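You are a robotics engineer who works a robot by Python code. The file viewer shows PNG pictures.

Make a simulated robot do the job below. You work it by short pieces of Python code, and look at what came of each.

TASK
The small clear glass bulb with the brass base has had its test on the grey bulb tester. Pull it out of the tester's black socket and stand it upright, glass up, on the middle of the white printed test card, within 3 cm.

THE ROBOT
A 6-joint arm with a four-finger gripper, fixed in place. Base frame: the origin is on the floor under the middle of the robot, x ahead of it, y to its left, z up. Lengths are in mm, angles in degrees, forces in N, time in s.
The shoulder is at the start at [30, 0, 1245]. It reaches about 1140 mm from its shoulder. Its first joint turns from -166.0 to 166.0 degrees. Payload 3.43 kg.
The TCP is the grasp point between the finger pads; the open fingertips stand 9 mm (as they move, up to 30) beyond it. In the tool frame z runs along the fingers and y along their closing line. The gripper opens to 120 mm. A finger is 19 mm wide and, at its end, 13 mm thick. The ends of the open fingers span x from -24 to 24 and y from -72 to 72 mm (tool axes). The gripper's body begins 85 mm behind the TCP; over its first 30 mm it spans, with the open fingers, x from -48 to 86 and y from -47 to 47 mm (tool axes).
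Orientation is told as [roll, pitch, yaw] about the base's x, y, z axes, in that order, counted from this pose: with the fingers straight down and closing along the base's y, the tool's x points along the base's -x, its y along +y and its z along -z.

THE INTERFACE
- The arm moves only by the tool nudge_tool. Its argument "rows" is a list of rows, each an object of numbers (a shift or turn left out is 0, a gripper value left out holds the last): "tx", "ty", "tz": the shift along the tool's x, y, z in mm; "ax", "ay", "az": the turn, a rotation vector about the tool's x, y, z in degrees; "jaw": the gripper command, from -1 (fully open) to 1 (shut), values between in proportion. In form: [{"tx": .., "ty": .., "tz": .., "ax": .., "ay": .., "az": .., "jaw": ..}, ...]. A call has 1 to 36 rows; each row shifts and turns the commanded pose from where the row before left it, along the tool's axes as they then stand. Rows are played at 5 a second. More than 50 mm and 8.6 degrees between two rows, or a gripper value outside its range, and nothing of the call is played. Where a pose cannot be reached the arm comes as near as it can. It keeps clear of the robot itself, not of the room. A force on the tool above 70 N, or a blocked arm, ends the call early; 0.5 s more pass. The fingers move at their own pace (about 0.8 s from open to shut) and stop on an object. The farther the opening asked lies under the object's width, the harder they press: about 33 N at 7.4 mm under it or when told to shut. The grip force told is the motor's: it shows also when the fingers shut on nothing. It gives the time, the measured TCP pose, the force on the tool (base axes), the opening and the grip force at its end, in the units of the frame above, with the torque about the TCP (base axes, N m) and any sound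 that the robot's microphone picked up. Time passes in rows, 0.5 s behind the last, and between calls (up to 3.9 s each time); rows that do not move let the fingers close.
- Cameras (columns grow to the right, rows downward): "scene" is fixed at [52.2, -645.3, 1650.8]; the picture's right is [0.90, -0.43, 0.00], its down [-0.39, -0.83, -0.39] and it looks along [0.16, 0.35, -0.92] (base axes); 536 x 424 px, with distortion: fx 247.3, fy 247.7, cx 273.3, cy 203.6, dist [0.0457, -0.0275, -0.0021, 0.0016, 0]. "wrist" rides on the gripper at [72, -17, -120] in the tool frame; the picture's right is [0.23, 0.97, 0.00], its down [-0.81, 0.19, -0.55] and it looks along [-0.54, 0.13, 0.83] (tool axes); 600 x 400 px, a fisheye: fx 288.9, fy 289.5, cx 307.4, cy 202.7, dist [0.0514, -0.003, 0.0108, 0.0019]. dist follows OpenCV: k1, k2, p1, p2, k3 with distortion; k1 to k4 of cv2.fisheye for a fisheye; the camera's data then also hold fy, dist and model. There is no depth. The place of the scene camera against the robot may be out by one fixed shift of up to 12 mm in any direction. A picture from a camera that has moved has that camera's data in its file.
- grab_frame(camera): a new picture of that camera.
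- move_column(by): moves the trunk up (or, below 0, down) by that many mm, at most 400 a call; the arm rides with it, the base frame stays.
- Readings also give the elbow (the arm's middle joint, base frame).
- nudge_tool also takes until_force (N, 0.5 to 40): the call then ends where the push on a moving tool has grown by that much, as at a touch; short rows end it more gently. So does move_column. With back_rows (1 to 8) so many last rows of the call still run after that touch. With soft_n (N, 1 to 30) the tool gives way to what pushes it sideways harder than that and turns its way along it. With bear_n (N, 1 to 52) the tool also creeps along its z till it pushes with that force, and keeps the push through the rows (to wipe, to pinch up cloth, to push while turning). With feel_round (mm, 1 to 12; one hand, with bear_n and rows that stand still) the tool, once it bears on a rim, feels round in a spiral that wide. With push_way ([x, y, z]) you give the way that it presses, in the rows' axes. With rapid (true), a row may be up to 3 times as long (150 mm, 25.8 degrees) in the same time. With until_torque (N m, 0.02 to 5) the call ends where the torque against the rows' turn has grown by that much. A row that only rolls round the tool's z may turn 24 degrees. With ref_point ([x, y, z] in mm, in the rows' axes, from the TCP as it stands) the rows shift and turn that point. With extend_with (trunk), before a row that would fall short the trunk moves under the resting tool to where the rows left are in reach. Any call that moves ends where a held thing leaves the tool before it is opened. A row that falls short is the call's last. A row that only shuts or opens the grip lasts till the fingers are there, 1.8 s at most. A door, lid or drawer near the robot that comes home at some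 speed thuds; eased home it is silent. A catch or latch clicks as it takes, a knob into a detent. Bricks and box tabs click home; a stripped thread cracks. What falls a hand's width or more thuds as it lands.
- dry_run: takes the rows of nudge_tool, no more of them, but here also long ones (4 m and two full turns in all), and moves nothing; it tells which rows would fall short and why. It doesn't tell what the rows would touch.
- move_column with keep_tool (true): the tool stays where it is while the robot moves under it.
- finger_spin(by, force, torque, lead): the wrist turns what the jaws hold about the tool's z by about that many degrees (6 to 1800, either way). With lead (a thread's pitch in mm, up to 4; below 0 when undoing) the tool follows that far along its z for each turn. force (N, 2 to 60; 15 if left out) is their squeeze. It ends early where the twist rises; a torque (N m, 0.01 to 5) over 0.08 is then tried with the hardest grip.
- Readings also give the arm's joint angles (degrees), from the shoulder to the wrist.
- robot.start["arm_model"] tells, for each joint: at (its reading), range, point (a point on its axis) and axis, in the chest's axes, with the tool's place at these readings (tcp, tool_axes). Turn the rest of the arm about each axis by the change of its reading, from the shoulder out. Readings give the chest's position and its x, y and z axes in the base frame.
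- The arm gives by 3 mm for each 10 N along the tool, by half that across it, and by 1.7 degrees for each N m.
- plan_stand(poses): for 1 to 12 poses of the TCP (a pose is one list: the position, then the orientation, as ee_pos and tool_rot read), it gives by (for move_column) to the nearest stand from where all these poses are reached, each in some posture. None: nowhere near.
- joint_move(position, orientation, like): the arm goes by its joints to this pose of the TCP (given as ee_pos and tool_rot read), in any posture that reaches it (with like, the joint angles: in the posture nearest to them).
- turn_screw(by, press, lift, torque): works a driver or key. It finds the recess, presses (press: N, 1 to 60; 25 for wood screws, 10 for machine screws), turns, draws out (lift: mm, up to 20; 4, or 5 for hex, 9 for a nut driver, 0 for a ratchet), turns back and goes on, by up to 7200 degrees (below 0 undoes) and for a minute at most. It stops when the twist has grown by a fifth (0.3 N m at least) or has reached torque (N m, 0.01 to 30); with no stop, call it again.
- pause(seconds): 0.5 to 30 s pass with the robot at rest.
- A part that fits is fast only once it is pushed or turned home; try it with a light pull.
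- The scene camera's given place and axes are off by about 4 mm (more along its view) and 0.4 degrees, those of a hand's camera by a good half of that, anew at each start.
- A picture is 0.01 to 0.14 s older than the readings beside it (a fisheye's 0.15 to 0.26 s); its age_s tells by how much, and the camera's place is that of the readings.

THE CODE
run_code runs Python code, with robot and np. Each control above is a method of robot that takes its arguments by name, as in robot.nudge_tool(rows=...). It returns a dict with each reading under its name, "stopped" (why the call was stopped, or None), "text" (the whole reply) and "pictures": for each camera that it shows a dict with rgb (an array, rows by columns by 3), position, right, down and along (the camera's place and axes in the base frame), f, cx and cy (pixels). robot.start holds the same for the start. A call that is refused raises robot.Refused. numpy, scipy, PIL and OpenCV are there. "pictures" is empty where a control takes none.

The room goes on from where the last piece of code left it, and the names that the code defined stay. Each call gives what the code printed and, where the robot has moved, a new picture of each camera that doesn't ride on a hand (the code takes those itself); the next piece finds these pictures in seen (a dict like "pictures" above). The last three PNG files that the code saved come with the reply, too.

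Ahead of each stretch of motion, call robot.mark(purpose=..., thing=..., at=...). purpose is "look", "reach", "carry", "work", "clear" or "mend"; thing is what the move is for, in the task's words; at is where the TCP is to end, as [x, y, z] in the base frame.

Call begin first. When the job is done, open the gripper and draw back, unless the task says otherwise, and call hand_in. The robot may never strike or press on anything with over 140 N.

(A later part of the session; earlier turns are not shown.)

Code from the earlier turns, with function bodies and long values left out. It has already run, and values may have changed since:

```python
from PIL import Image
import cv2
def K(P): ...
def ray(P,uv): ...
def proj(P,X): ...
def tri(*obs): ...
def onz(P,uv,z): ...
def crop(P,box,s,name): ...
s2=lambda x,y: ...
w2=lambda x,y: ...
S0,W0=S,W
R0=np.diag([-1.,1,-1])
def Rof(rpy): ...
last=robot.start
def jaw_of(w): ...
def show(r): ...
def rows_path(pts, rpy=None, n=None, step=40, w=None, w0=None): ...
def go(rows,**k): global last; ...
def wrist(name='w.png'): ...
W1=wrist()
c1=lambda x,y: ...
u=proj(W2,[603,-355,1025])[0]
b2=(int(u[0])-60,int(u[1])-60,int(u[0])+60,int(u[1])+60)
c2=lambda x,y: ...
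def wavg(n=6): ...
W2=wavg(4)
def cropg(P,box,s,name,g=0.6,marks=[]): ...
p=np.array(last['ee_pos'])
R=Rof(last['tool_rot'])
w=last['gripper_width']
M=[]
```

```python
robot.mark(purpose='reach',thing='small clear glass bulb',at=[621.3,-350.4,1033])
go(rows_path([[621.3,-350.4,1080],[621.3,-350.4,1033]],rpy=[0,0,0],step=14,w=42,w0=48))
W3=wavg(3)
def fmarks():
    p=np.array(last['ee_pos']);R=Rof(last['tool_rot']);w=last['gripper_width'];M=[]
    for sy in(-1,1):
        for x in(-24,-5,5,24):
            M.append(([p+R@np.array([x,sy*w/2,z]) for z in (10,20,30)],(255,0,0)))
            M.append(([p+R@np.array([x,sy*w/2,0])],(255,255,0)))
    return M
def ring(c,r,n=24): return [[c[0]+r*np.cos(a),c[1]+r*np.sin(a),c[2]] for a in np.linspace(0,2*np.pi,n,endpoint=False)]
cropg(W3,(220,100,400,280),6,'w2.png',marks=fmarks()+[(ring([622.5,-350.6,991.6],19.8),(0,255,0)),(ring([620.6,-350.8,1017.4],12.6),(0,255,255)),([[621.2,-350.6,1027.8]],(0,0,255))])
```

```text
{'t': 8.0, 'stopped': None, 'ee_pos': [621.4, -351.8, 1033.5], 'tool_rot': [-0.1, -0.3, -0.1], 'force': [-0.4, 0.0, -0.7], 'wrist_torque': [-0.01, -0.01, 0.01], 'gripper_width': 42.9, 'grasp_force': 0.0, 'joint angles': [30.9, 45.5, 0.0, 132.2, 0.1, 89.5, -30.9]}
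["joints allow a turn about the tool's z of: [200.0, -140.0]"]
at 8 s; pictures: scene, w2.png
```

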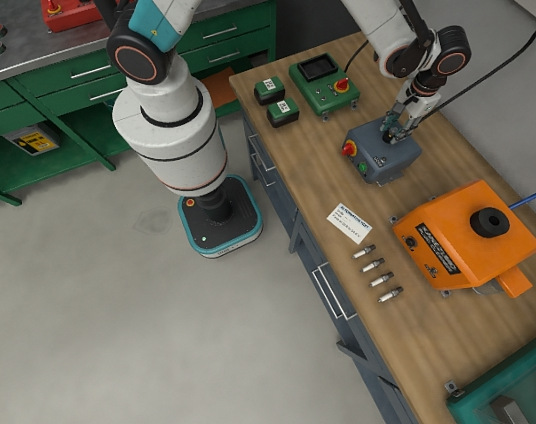

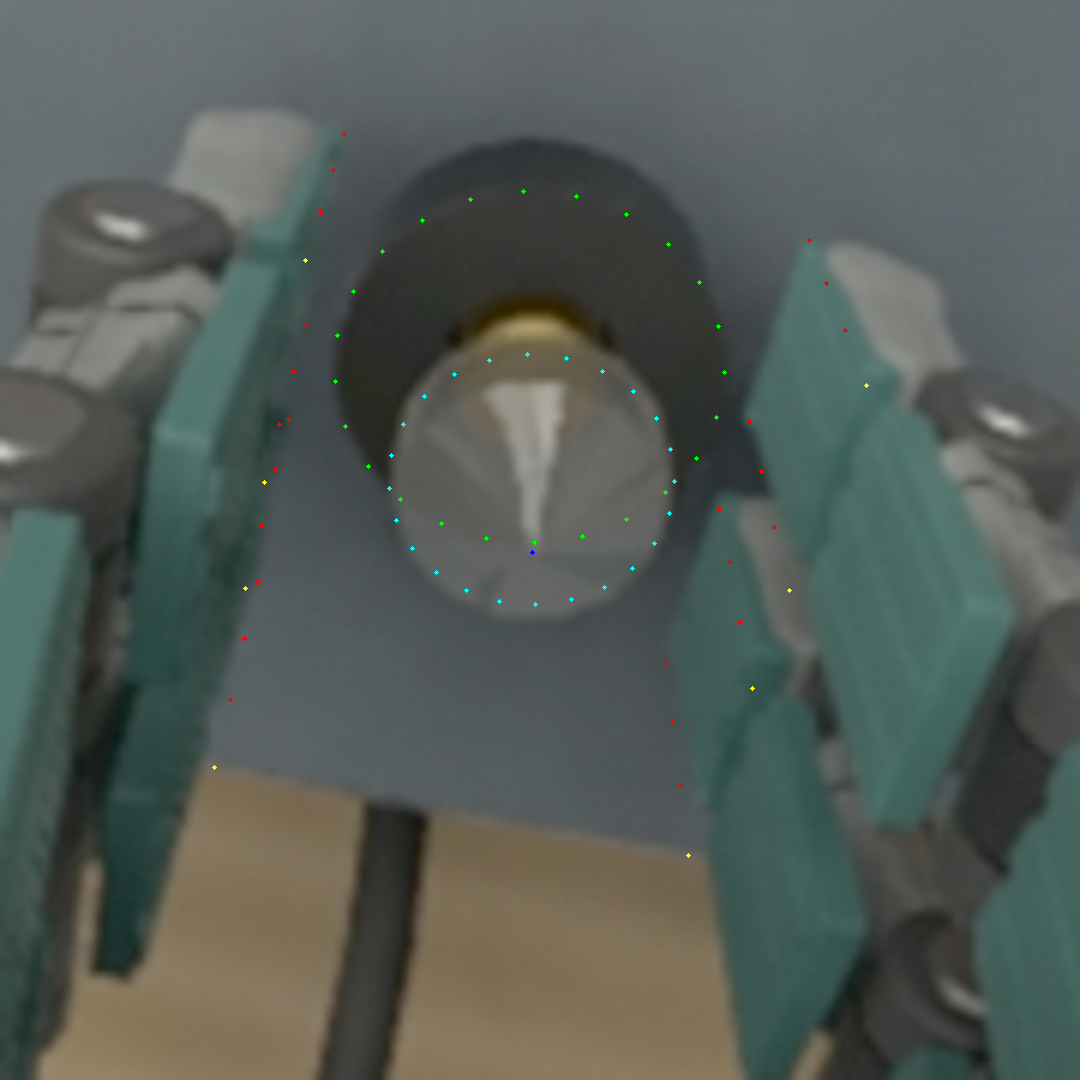

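```python
robot.mark(purpose='reach',thing='small clear glass bulb',at=[621.3,-350.4,1033])
go([dict(ty=1.3,tz=0.5,jaw=jaw_of(34)),dict(jaw=jaw_of(27)),dict(jaw=jaw_of(19.5)),dict(),dict()])
W4=wavg(3)
cropg(W4,(220,100,400,280),6,'w2.png',marks=fmarks()+[([[621.2,-350.6,1027.8]],(0,0,255))])
```

```text
{'t': 9.3, 'stopped': None, 'ee_pos': [621.8, -351.4, 1033.2], 'tool_rot': [0.1, -0.2, 0.0], 'force': [0.7, -0.1, 0.3], 'wrist_torque': [0.01, 0.02, 0.03], 'gripper_width': 22.6, 'grasp_force': 9.1, 'joint angles': [30.9, 45.7, 0.0, 132.2, 0.2, 89.7, -30.9]}
['mean force: [0.08, 0.03, -0.25]', "joints allow a turn about the tool's z of: [200.0, -140.0]"]
at 9 s; pictures: scene, w2.png
```

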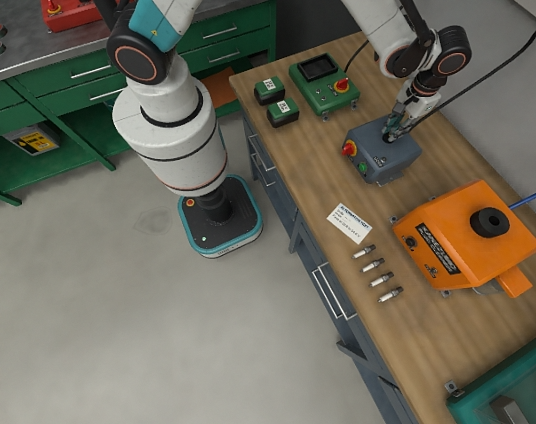

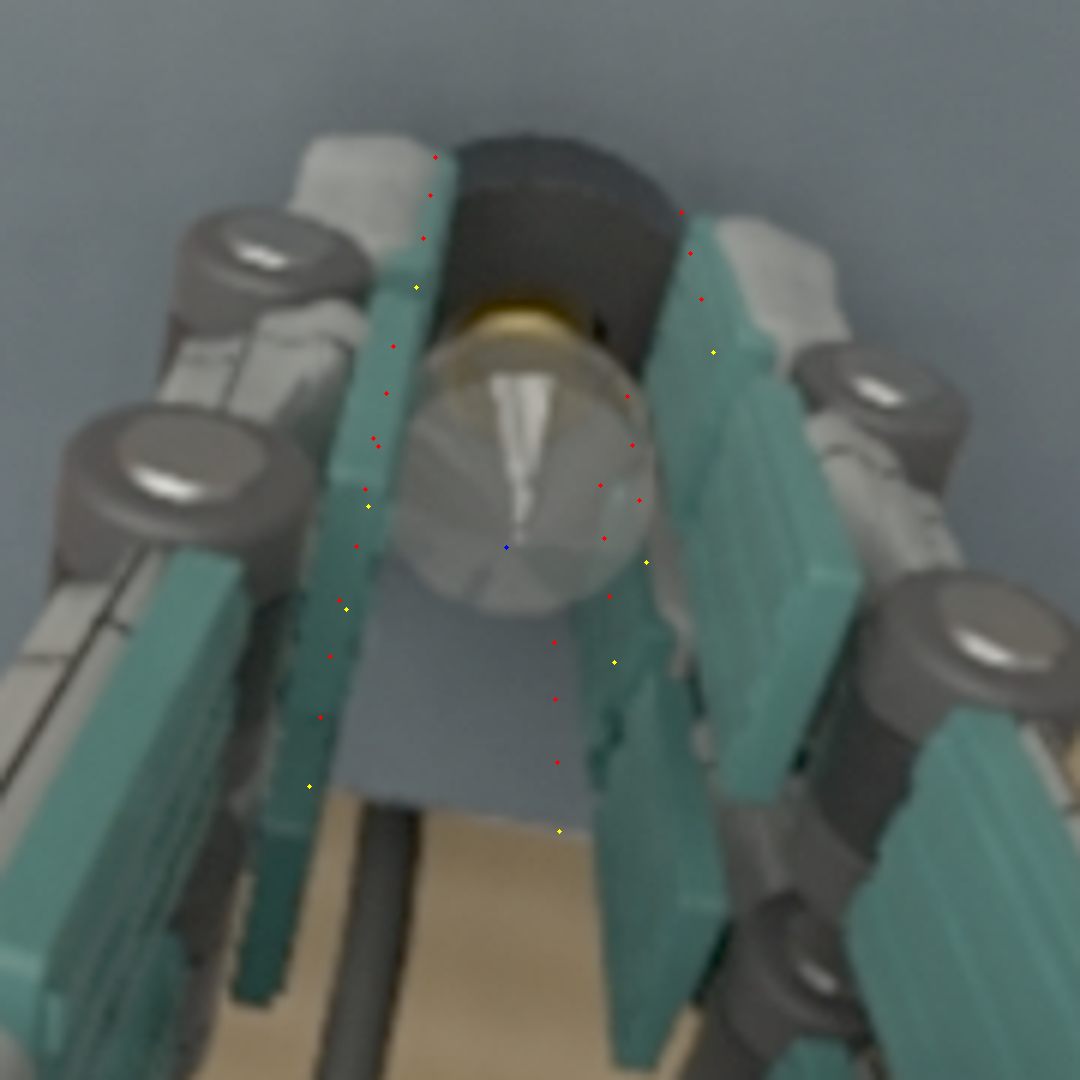

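```python
robot.mark(purpose='work',thing='small clear glass bulb',at=[621.8,-351.2,1075])
go(rows_path([[621.8,-351.2,1075]],n=10),until_force=8)
W5=wavg(3)
cropg(W5,(220,80,400,260),6,'w2.png',marks=fmarks())
S5=robot.grab_frame(camera='scene')['pictures']['scene']
cropg(S5,(365,85,435,155),14,'s.png',g=.8)
```

```text
{'t': 11.7, 'stopped': None, 'ee_pos': [620.5, -351.0, 1074.0], 'tool_rot': [0.1, -0.2, 0.0], 'force': [0.0, 0.9, 0.3], 'wrist_torque': [0.0, 0.04, 0.04], 'gripper_width': 22.6, 'grasp_force': 9.3, 'joint angles': [30.8, 42.0, 0.0, 127.8, 0.2, 89.7, -30.9]}
["joints allow a turn about the tool's z of: [200.0, -140.0]"]
at 12 s; pictures: scene, w2.png, s.png
```

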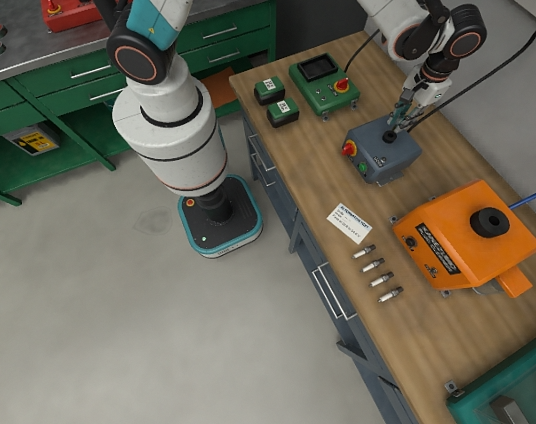

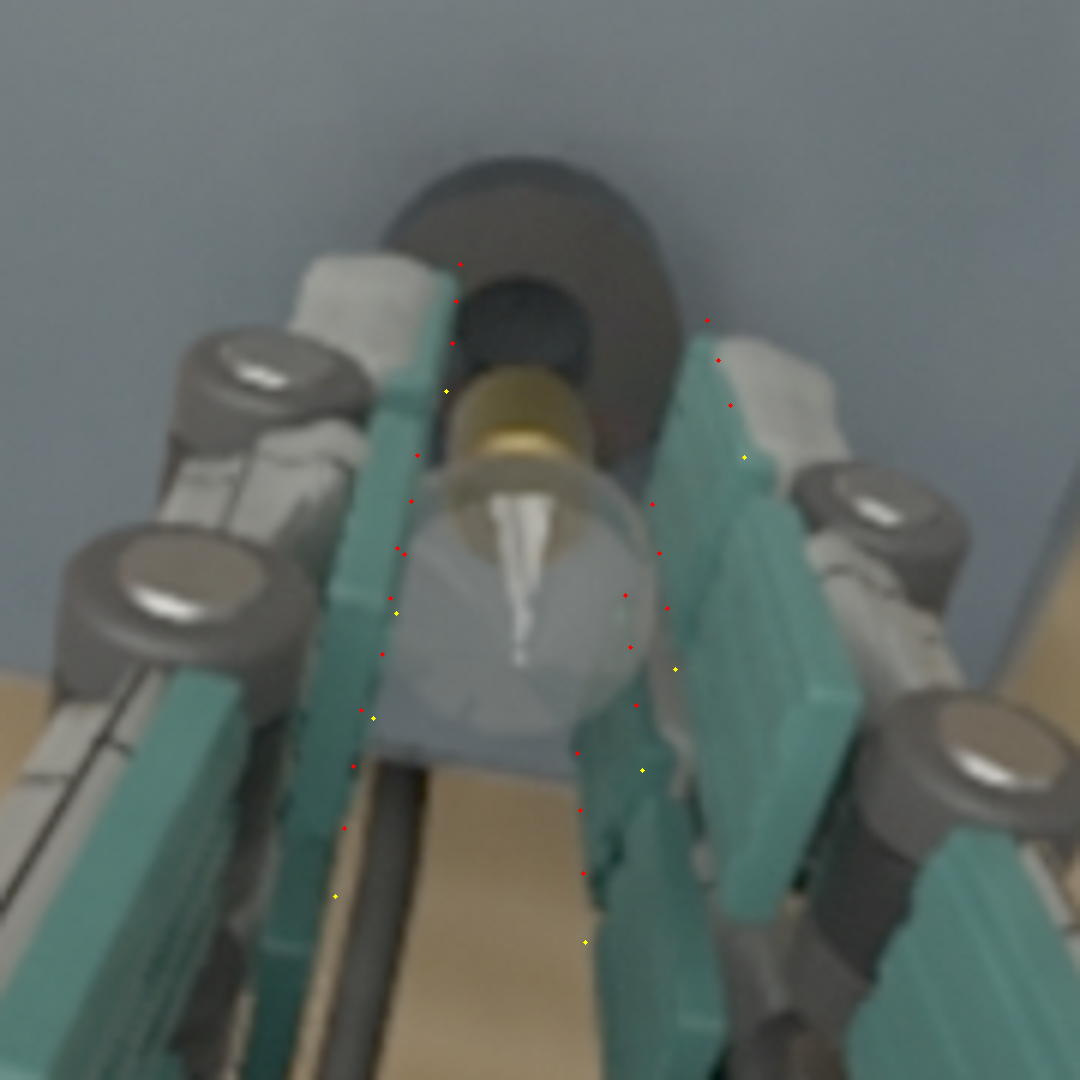

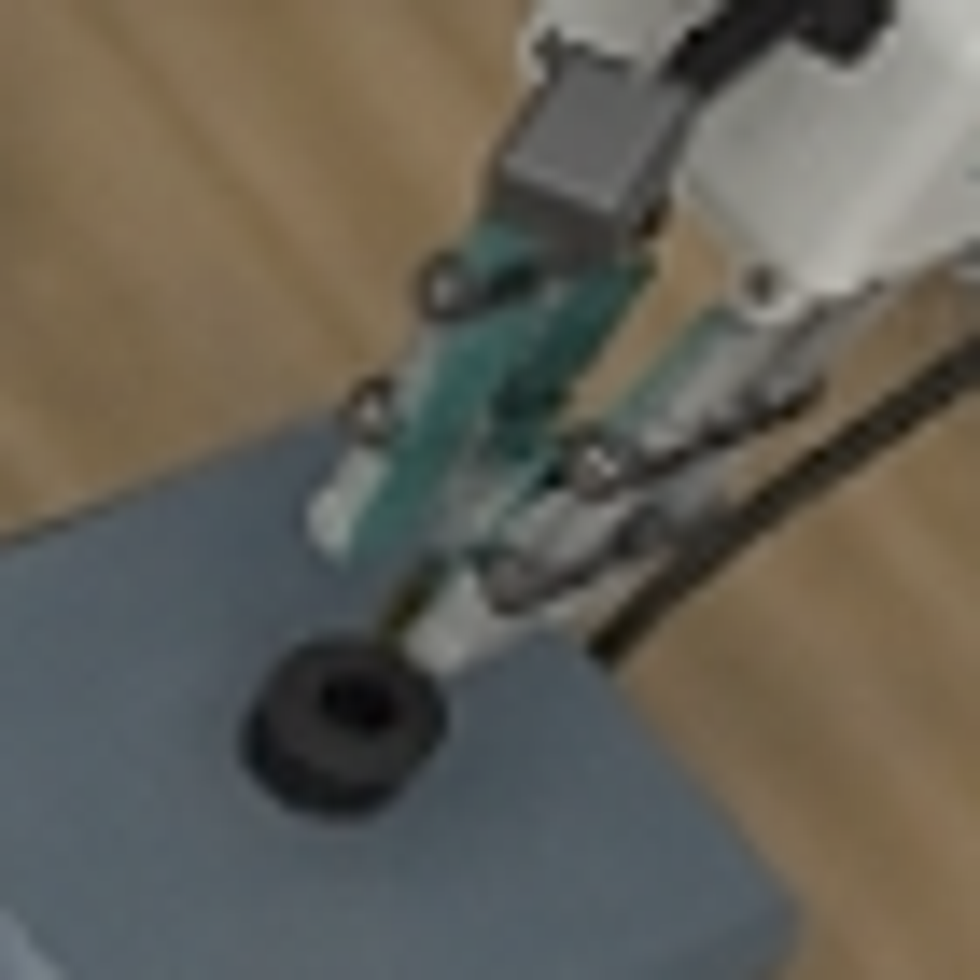

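```python
cw=lambda x,y:(170+x/6-.5,190+y/6-.5)
cs=np.array([onz(W0,cw(*p),879) for p in [(135,157),(470,116),(526,290),(203,323)]]);print(cs,cs.mean(0))
cs2=np.array([onz(S0,s2(*p),879) for p in [(310,1197),(51,988),(165,861),(420,1065)]]);print(cs2,cs2.mean(0))
# camera in tool frame
WT=dict(W5);WT.update(position=np.array([72.,-17,-120]),right=R0.T@W0['right'],down=R0.T@W0['down'],along=R0.T@W0['along'])
c5=lambda x,y:(220+x/6-.5,80+y/6-.5)
print('apex',onz(WT,c5(519,668),5.5),'glass',onz(WT,c5(518,595),16))
for z in (46,50,54,58): print(z,onz(WT,c5(522,367),z))
cropg(WT,(270,125,345,210),12,'w2.png',marks=[(ring([0.7,0,54],7.5),(255,0,0)),(ring([0.7,0,35],7.5),(0,255,0)),([[0.7,0,5.5]],(0,0,255))])
```

```text
[[ 382.4 -600.9  879. ]
 [ 336.1 -483.2  879. ]
 [ 407.8 -454.7  879. ]
 [ 455.9 -574.6  879. ]] [ 395.55 -528.35  879.  ]
[[ 372.9 -591.7  879. ]
 [ 324.9 -473.   879. ]
 [ 396.6 -444.   879. ]
 [ 442.2 -564.5  879. ]] [ 384.15 -518.3   879.  ]
apex [-2.1 -0.2  5.5] glass [-0.9 -0.6 16. ]
46 [ 9.  -2.6 46. ]
50 [ 7.5 -2.3 50. ]
54 [ 5.9 -1.9 54. ]
58 [ 4.4 -1.6 58. ]
at 12 s; pictures: w2.png
```

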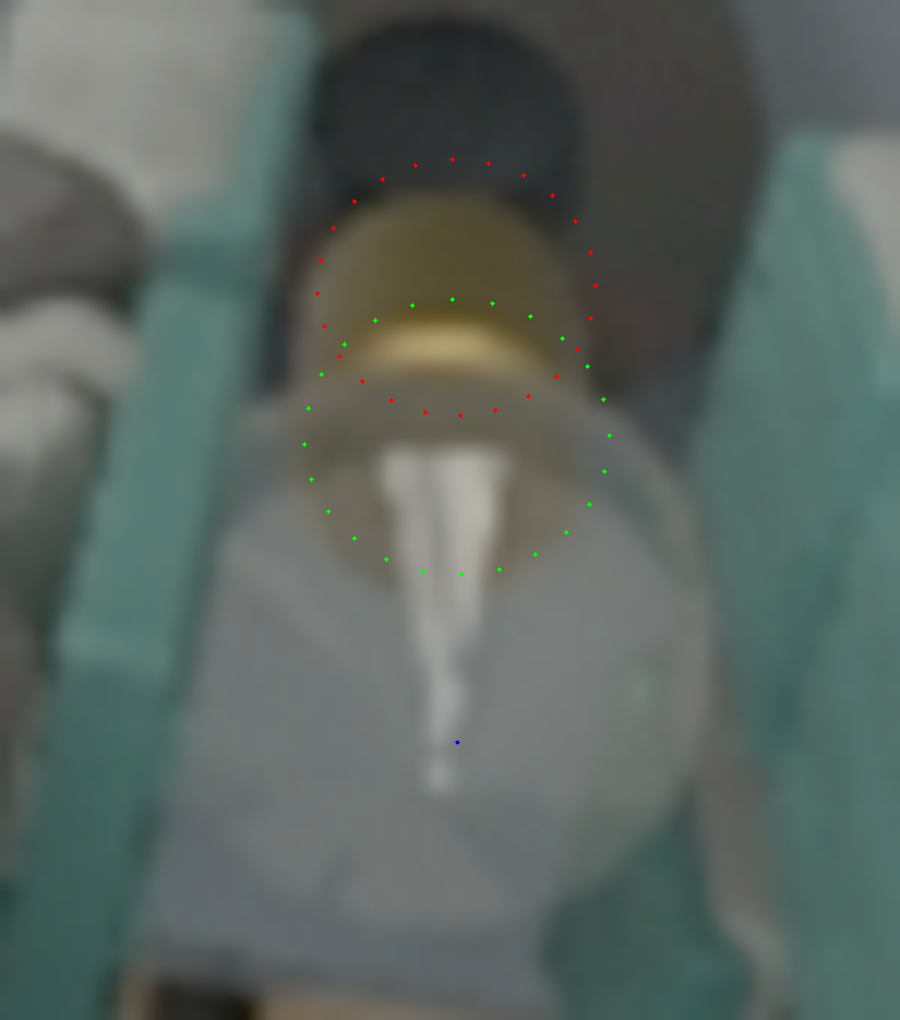

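```python
robot.mark(purpose='carry',thing='small clear glass bulb',at=[395,-528,933])
rows=rows_path([[430,-500,1085],[395,-528,1045],[395,-528,952]],rpy=[0,0,0],step=28)
print(robot.dry_run(rows=rows+[dict(tz=25)])['text'])
go(rows)
W6=wavg(3)
cropg(W6,(150,40,450,280),4,'w2.png',g=1,marks=[(cs,(255,0,0))])
S6=robot.grab_frame(camera='scene')['pictures']['scene']
cropg(S6,(315,175,395,255),12,'s.png',g=.8)
```

```text
every row is in reach
{'t': 15.0, 'stopped': None, 'ee_pos': [393.4, -526.0, 950.1], 'tool_rot': [0.1, -0.2, 0.0], 'force': [-0.2, 0.1, -0.3], 'wrist_torque': [0.03, 0.0, -0.01], 'gripper_width': 22.6, 'grasp_force': 9.4, 'joint angles': [55.5, 50.0, 0.0, 145.7, 0.2, 89.8, -55.5]}
["joints allow a turn about the tool's z of: [220.0, -110.0]"]
at 15 s; pictures: scene, w2.png, s.png
```

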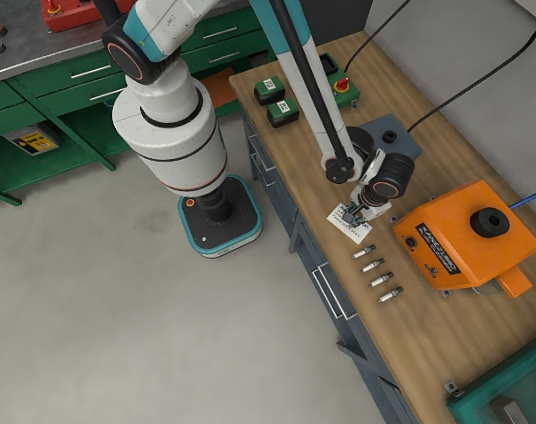

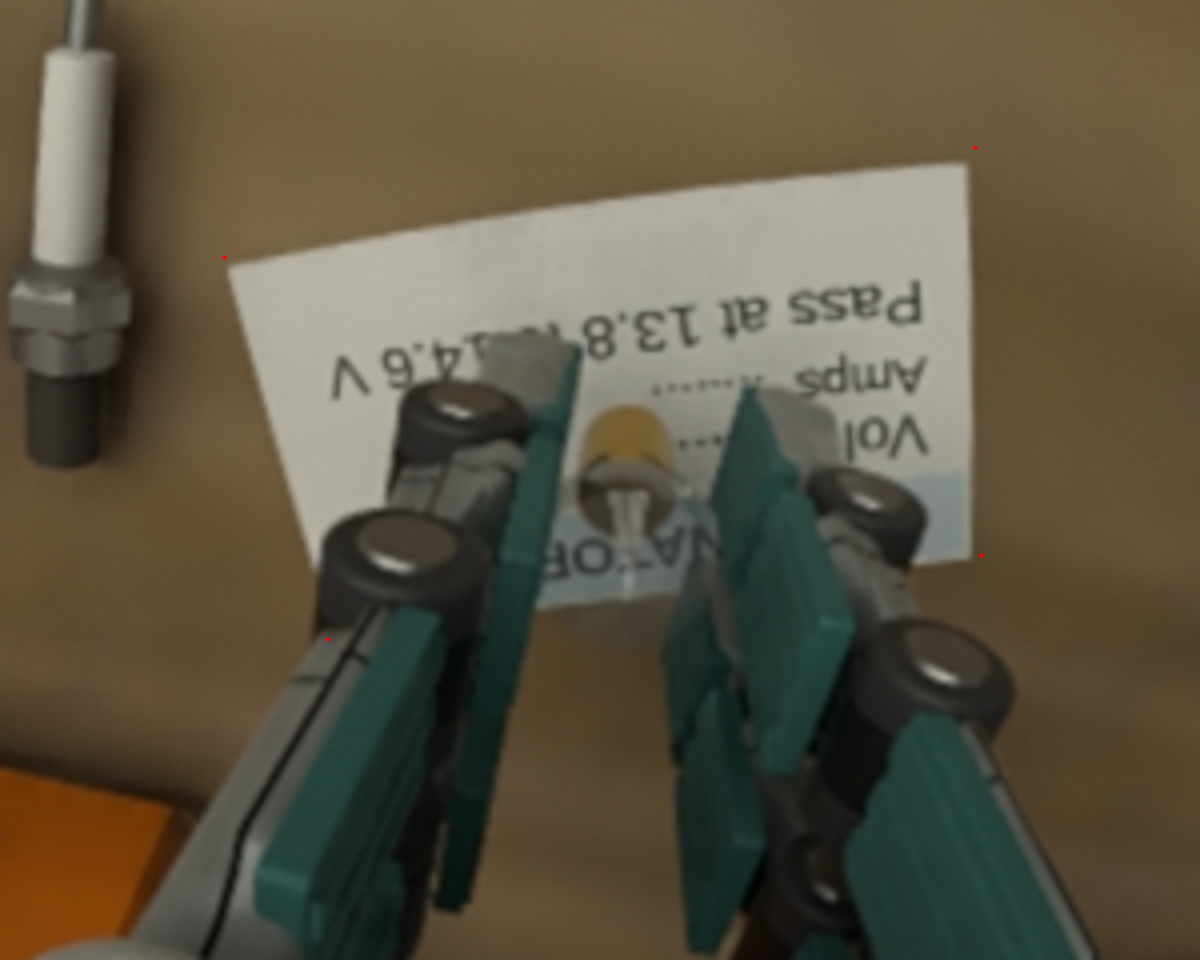

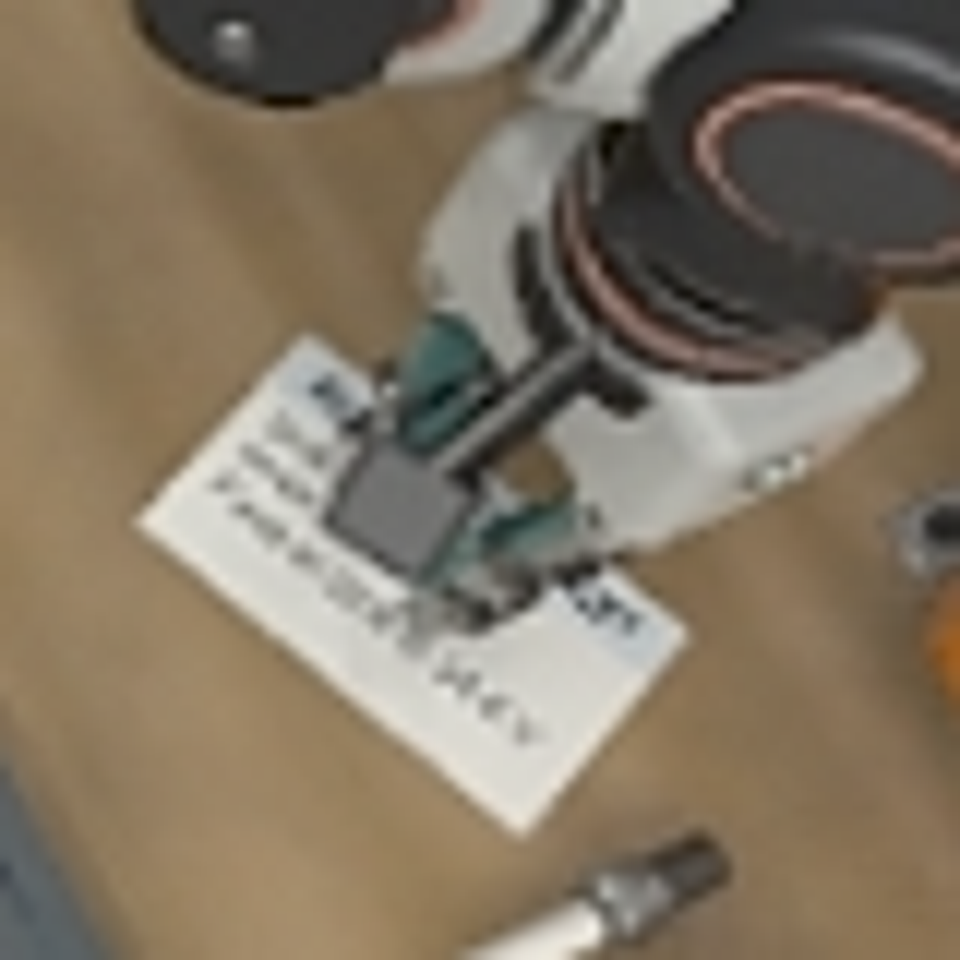

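```python
c6=lambda x,y:(150+x/4-.5,40+y/4-.5)
T=[tri((W6,c6(*a)),(W0,cw(*b))) for a,b in [((227,268),(135,157)),((967,163),(470,116)),((972,558),(526,290))]];print(T)
mid=(T[0][0]+T[2][0])/2;print(mid)
p=np.array(last['ee_pos']);d=np.clip(mid[:2]-p[:2],-5,5)
rows=[dict(tx=float(-d[0]/2),ty=float(d[1]/2),tz=4),dict(tx=float(-d[0]/2),ty=float(d[1]/2),tz=4),dict(tz=2.5)]+[dict(tz=1.0)]*18
go(rows,until_force=2.0)
W7=wavg(3)
cropg(W7,(220,80,400,260),6,'w2.png',g=.8)
```

```text
[(array([ 385.5, -601.8,  875.2]), [0.3, 0.3]), (array([ 339. , -483.1,  875.6]), [0.6, 0.6]), (array([ 410.4, -454.8,  875.9]), [0.1, 0.1])]
[ 397.95 -528.3   875.55]
{'t': 18.2, 'stopped': "stopped in row 13: the force on the tool changed by as much as was asked; the commanded pose now lies on the row's line, as far along as the tool got", 'ee_pos': [397.1, -528.8, 932.7], 'tool_rot': [0.1, -0.2, 0.0], 'force': [0.9, 0.6, 1.2], 'wrist_torque': [-0.01, 0.01, -0.01], 'gripper_width': 22.6, 'grasp_force': 9.6, 'joint angles': [55.3, 52.4, 0.0, 146.6, 0.2, 89.8, -55.3]}
["joints allow a turn about the tool's z of: [220.0, -110.0]", "stopped in row 13: the force on the tool changed by as much as was asked; the commanded pose now lies on the row's line, as far along as the tool got"]
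at 18 s; pictures: scene, w2.png
```

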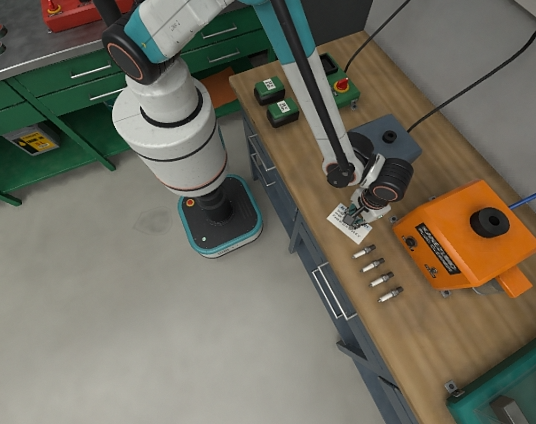

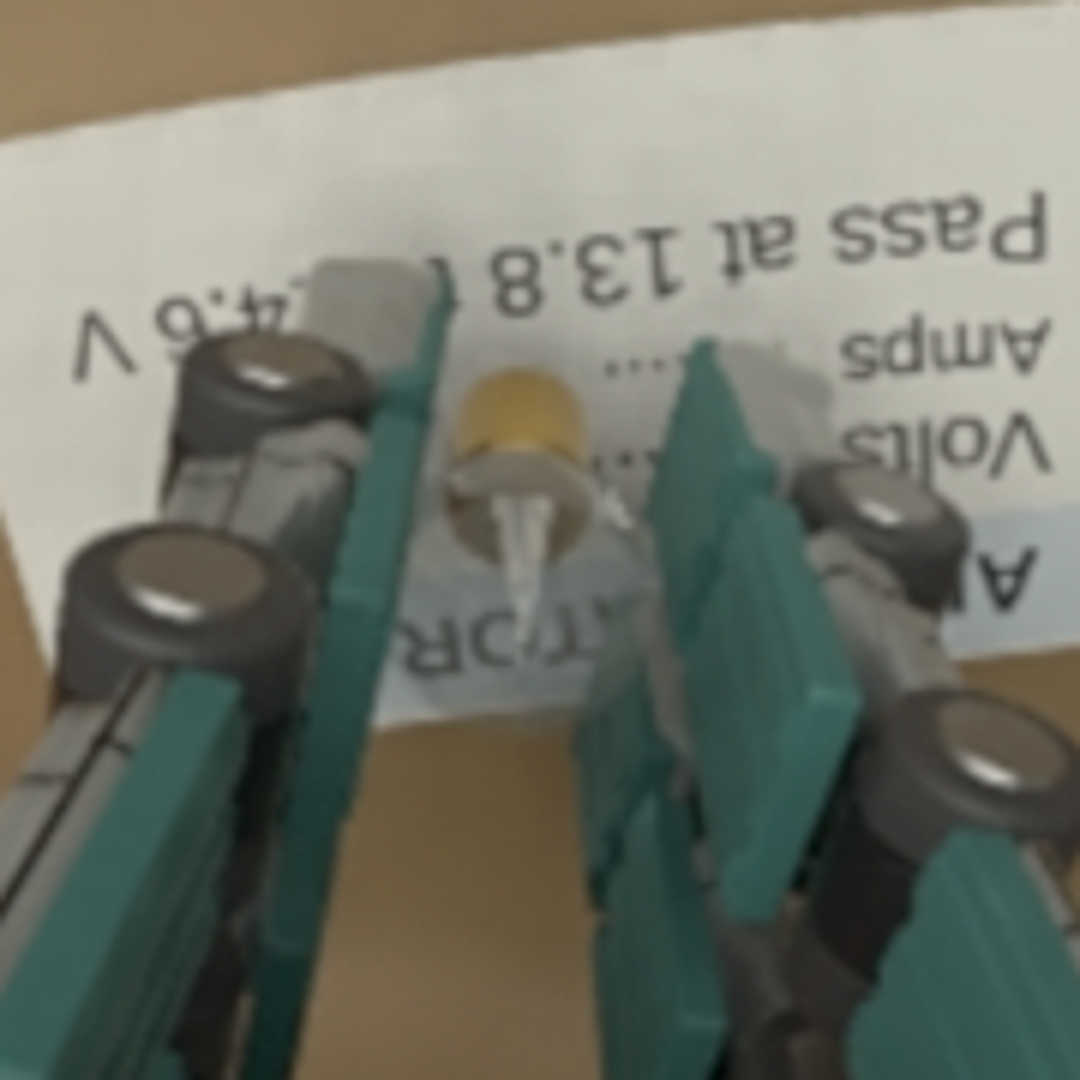

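```python
r=robot.pause(seconds=0.8);show(r)
```

```text
{'t': 19.0, 'stopped': None, 'ee_pos': [397.1, -528.8, 932.7], 'tool_rot': [0.1, -0.2, 0.0], 'force': [0.7, -0.2, -0.4], 'wrist_torque': [0.02, 0.01, 0.0], 'gripper_width': 22.6, 'grasp_force': 9.0, 'joint angles': [55.3, 52.4, 0.0, 146.6, 0.2, 89.8, -55.3]}
['mean force: [0.11, -0.1, -0.11]']
at 19 s; pictures: scene
```

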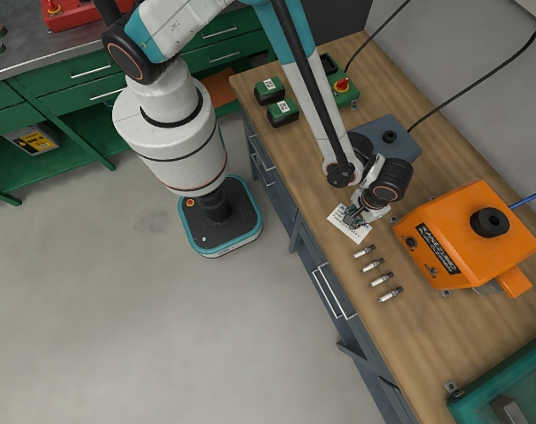

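```python
robot.mark(purpose='carry',thing='small clear glass bulb',at=[397,-529,931])
go([dict(tz=0.6)]*10,until_force=3.0)
W8=wavg(3)
cropg(W8,(220,80,400,260),6,'w2.png',g=.8)
```

```text
{'t': 20.2, 'stopped': "stopped in row 4: the force on the tool changed by as much as was asked; the commanded pose now lies on the row's line, as far along as the tool got", 'ee_pos': [398.5, -529.5, 932.6], 'tool_rot': [0.1, -0.2, 0.0], 'force': [0.1, 0.2, -0.1], 'wrist_torque': [0.0, -0.01, -0.03], 'gripper_width': 22.6, 'grasp_force': 9.3, 'joint angles': [55.3, 52.4, 0.0, 146.5, 0.2, 89.8, -55.3]}
["joints allow a turn about the tool's z of: [220.0, -110.0]", "stopped in row 4: the force on the tool changed by as much as was asked; the commanded pose now lies on the row's line, as far along as the tool got"]
at 20 s; pictures: scene, w2.png
```

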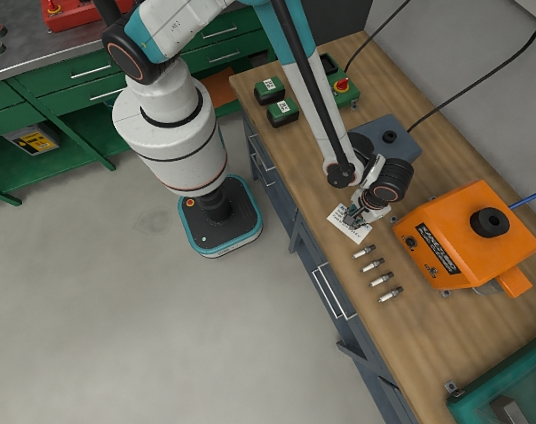

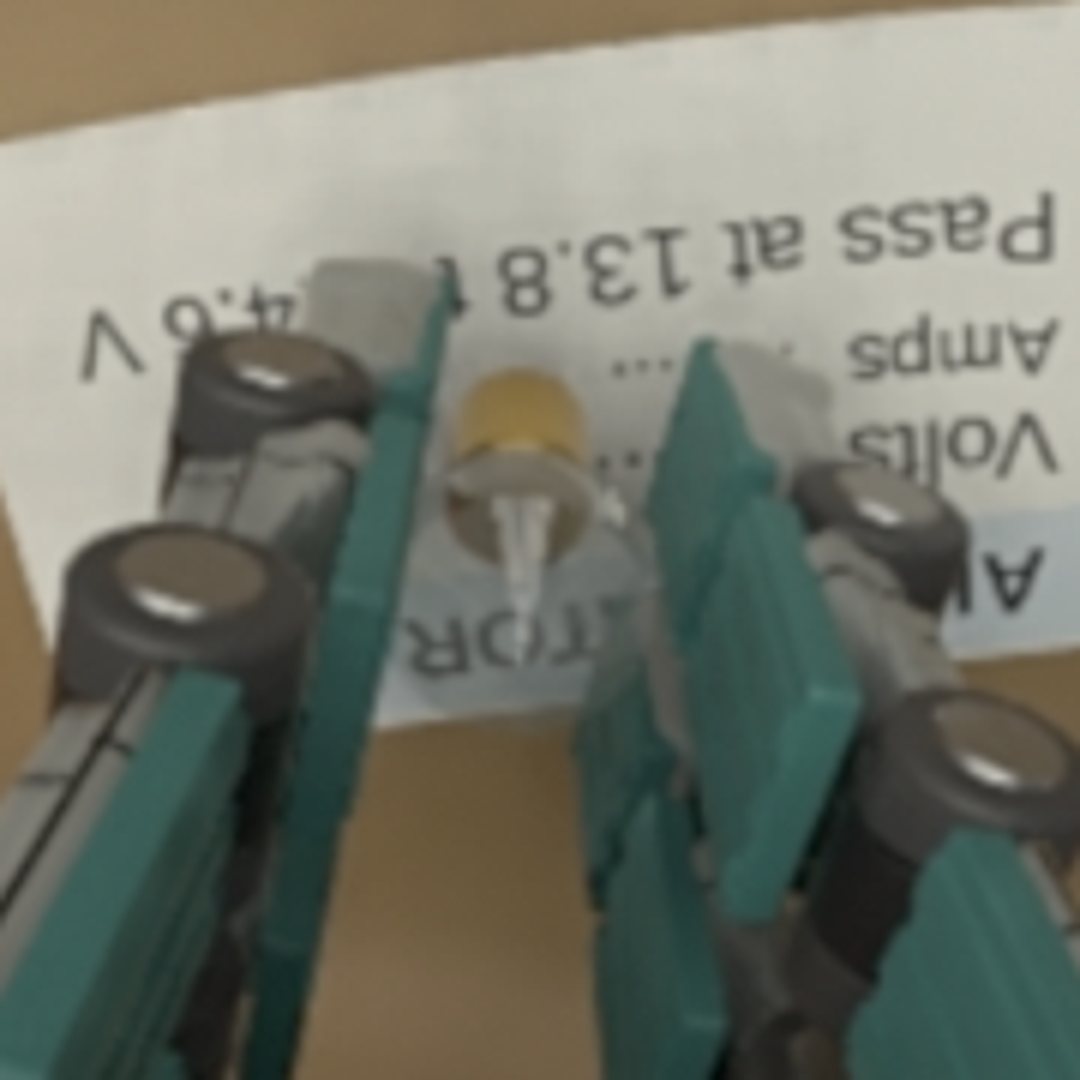

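```python
robot.mark(purpose='clear',thing='small clear glass bulb',at=[398,-529,932])
go([dict(tz=0.6),dict(),dict(jaw=jaw_of(23.5)),dict(jaw=jaw_of(27)),dict(jaw=jaw_of(33)),dict(jaw=jaw_of(42)),dict(jaw=jaw_of(55))])
W9=wavg(3)
cropg(W9,(220,80,400,260),6,'w2.png',g=.8)
```

```text
{'t': 22.4, 'stopped': None, 'ee_pos': [397.2, -529.3, 932.7], 'tool_rot': [-0.1, 0.2, 0.0], 'force': [-0.5, 0.6, 0.5], 'wrist_torque': [0.02, 0.03, 0.04], 'gripper_width': 55.1, 'grasp_force': 0.1, 'joint angles': [55.1, 52.5, 0.0, 146.7, -0.2, 89.9, -55.1]}
['mean force: [0.16, 0.2, 0.42]', "joints allow a turn about the tool's z of: [220.0, -110.0]"]
at 22 s; pictures: scene, w2.png
```

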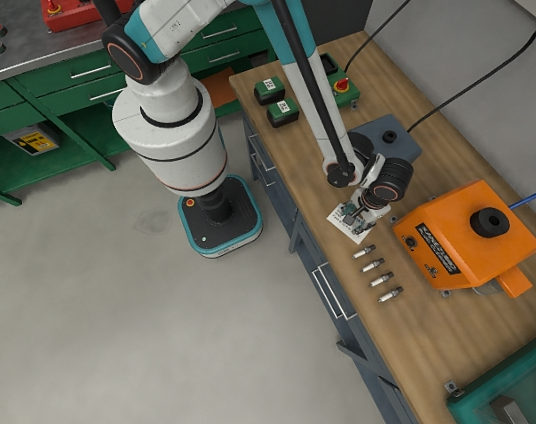

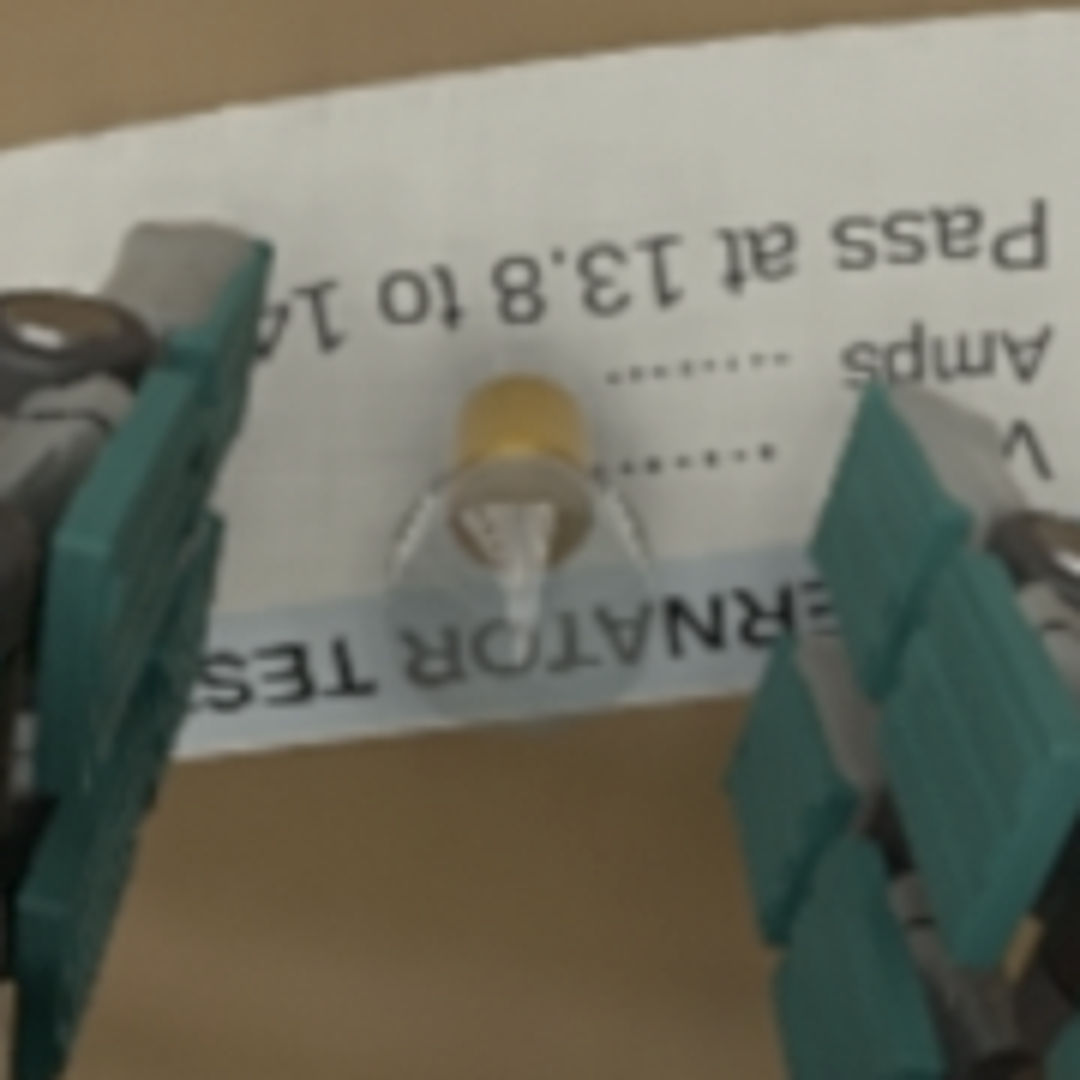

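```python
robot.mark(purpose='clear',thing='small clear glass bulb',at=[340,-510,1110])
go(rows_path([[397,-529,1020],[397,-529,1060],[340,-510,1110]],rpy=[0,0,0],step=25,w=120,w0=55))
WA=wavg(3)
cropg(WA,(200,70,400,230),6,'w2.png',g=.9)
SA=robot.grab_frame(camera='scene')['pictures']['scene']
cropg(SA,(315,185,395,265),12,'s.png',g=1)
```

```text
{'t': 24.8, 'stopped': None, 'ee_pos': [341.1, -508.2, 1108.9], 'tool_rot': [0.1, -0.2, -0.3], 'force': [0.6, -0.1, 0.2], 'wrist_torque': [0.03, 0.01, 0.0], 'gripper_width': 120.3, 'grasp_force': 0.0, 'joint angles': [58.8, 29.4, 0.0, 131.3, 0.2, 89.8, -58.4]}
["joints allow a turn about the tool's z of: [230.0, -110.0]"]
at 25 s; pictures: scene, w2.png, s.png
```

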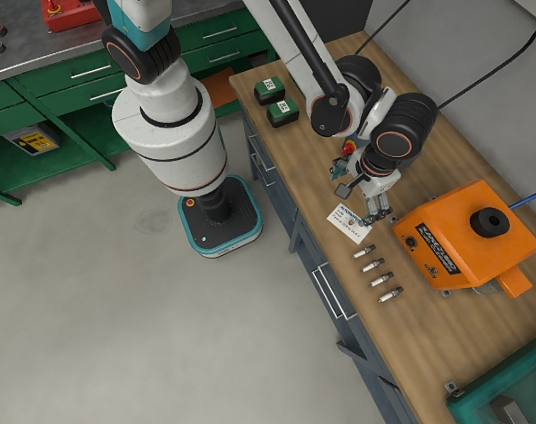

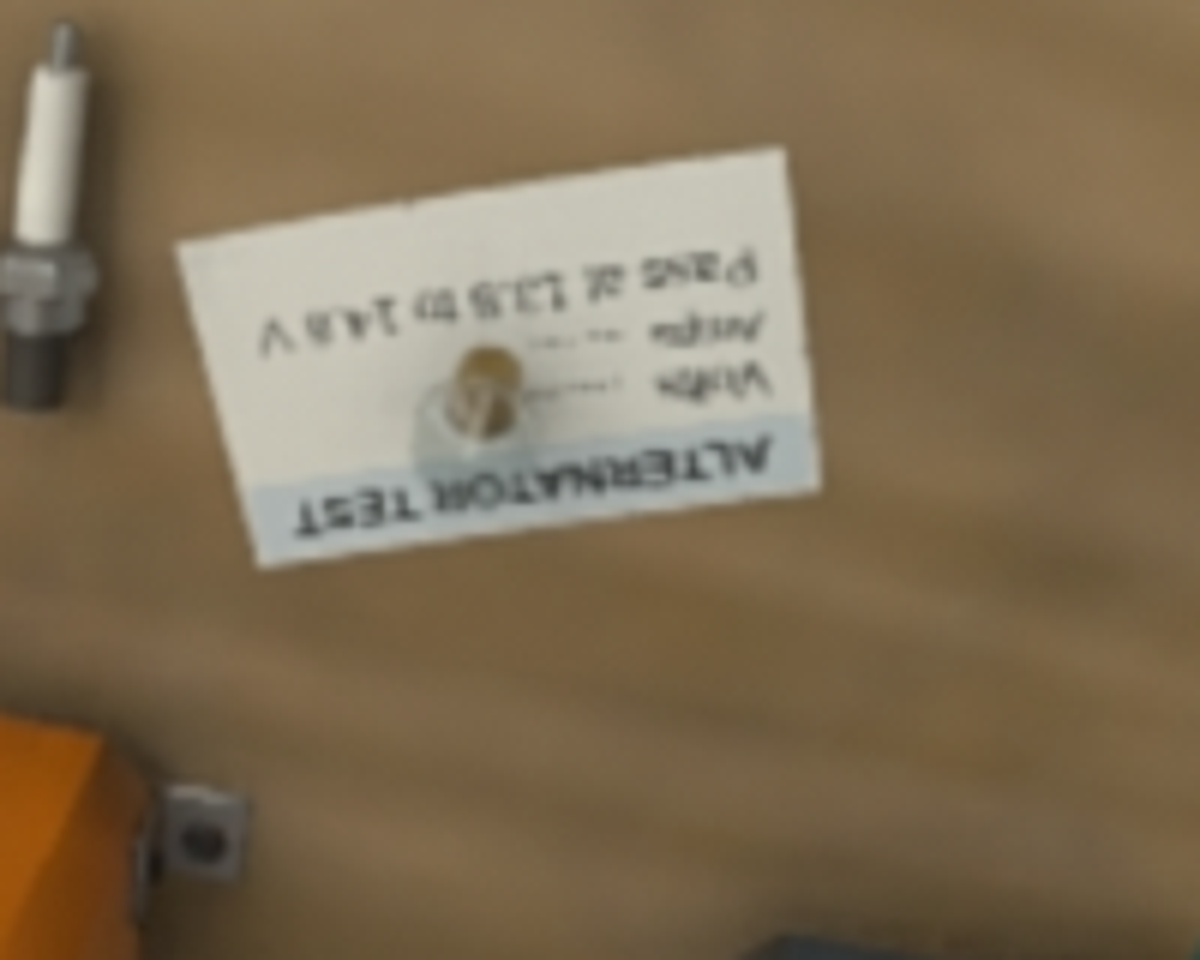

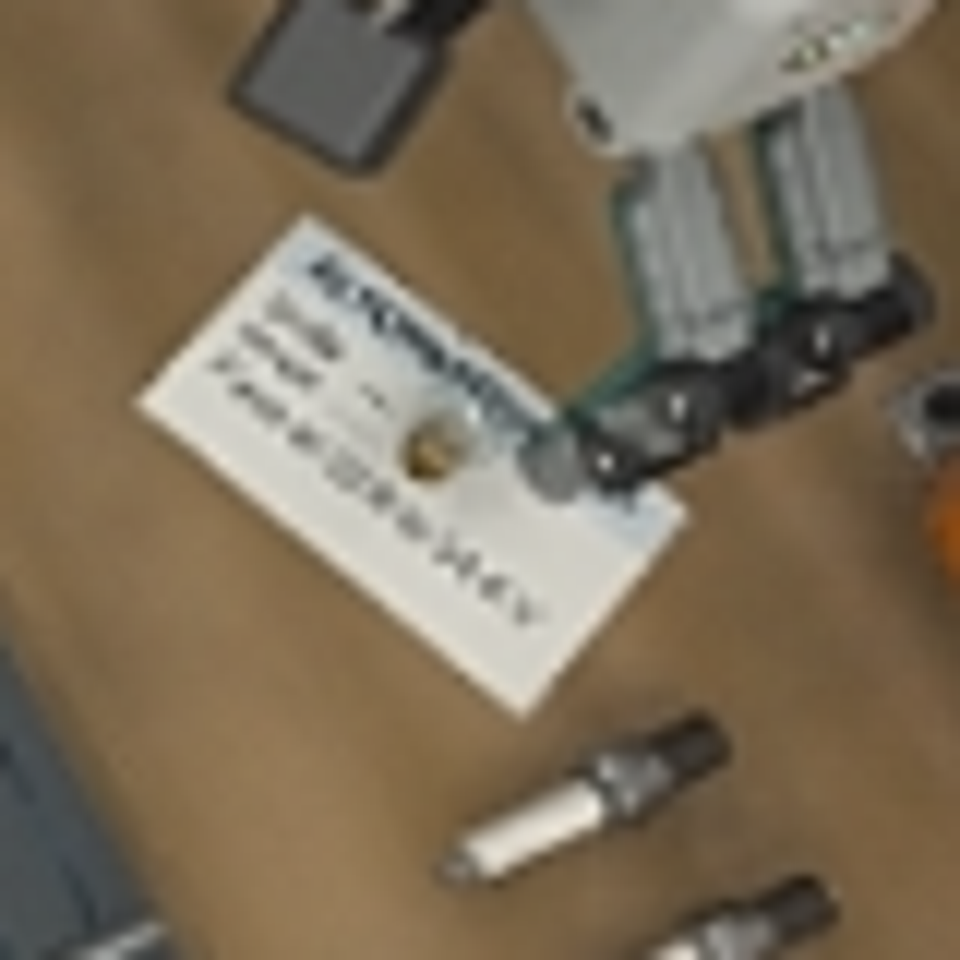

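```python
cA=lambda x,y:(200+x/6-.5,70+y/6-.5)
m=np.mean([onz(WA,cA(*p),877) for p in [(176,245),(784,147),(821,492),(258,570)]],0);b=onz(WA,cA(490,376),877)
print(m,b,np.linalg.norm(m-b),'glass',onz(WA,cA(476,440),915))
Image.fromarray(WA['rgb']).resize((1200,800),Image.LANCZOS).save('w.png')
```

```text
[ 394.7  -526.05  877.  ] [ 397.4 -528.6  877. ] 3.7138255209419815 glass [ 396.8 -528.4  915. ]
at 25 s; pictures: w.png
```

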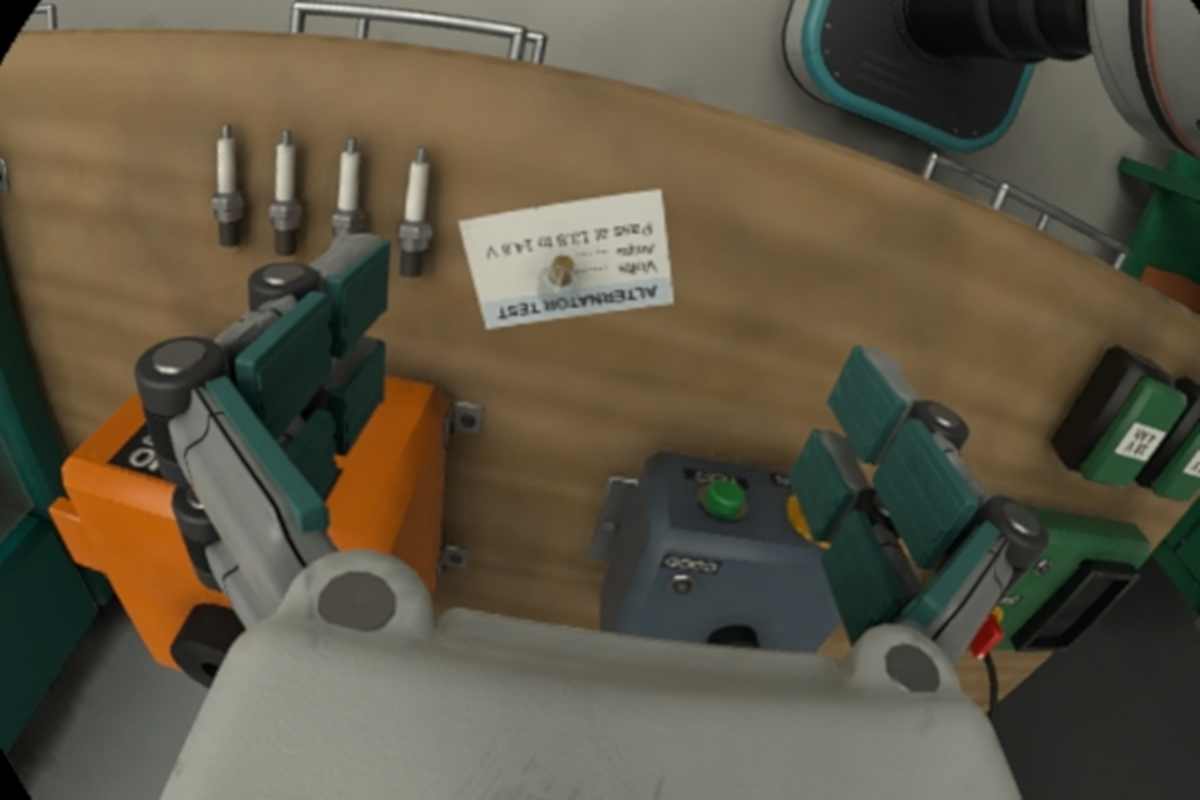

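Request:
hand_in()

```text
Handed in.
```

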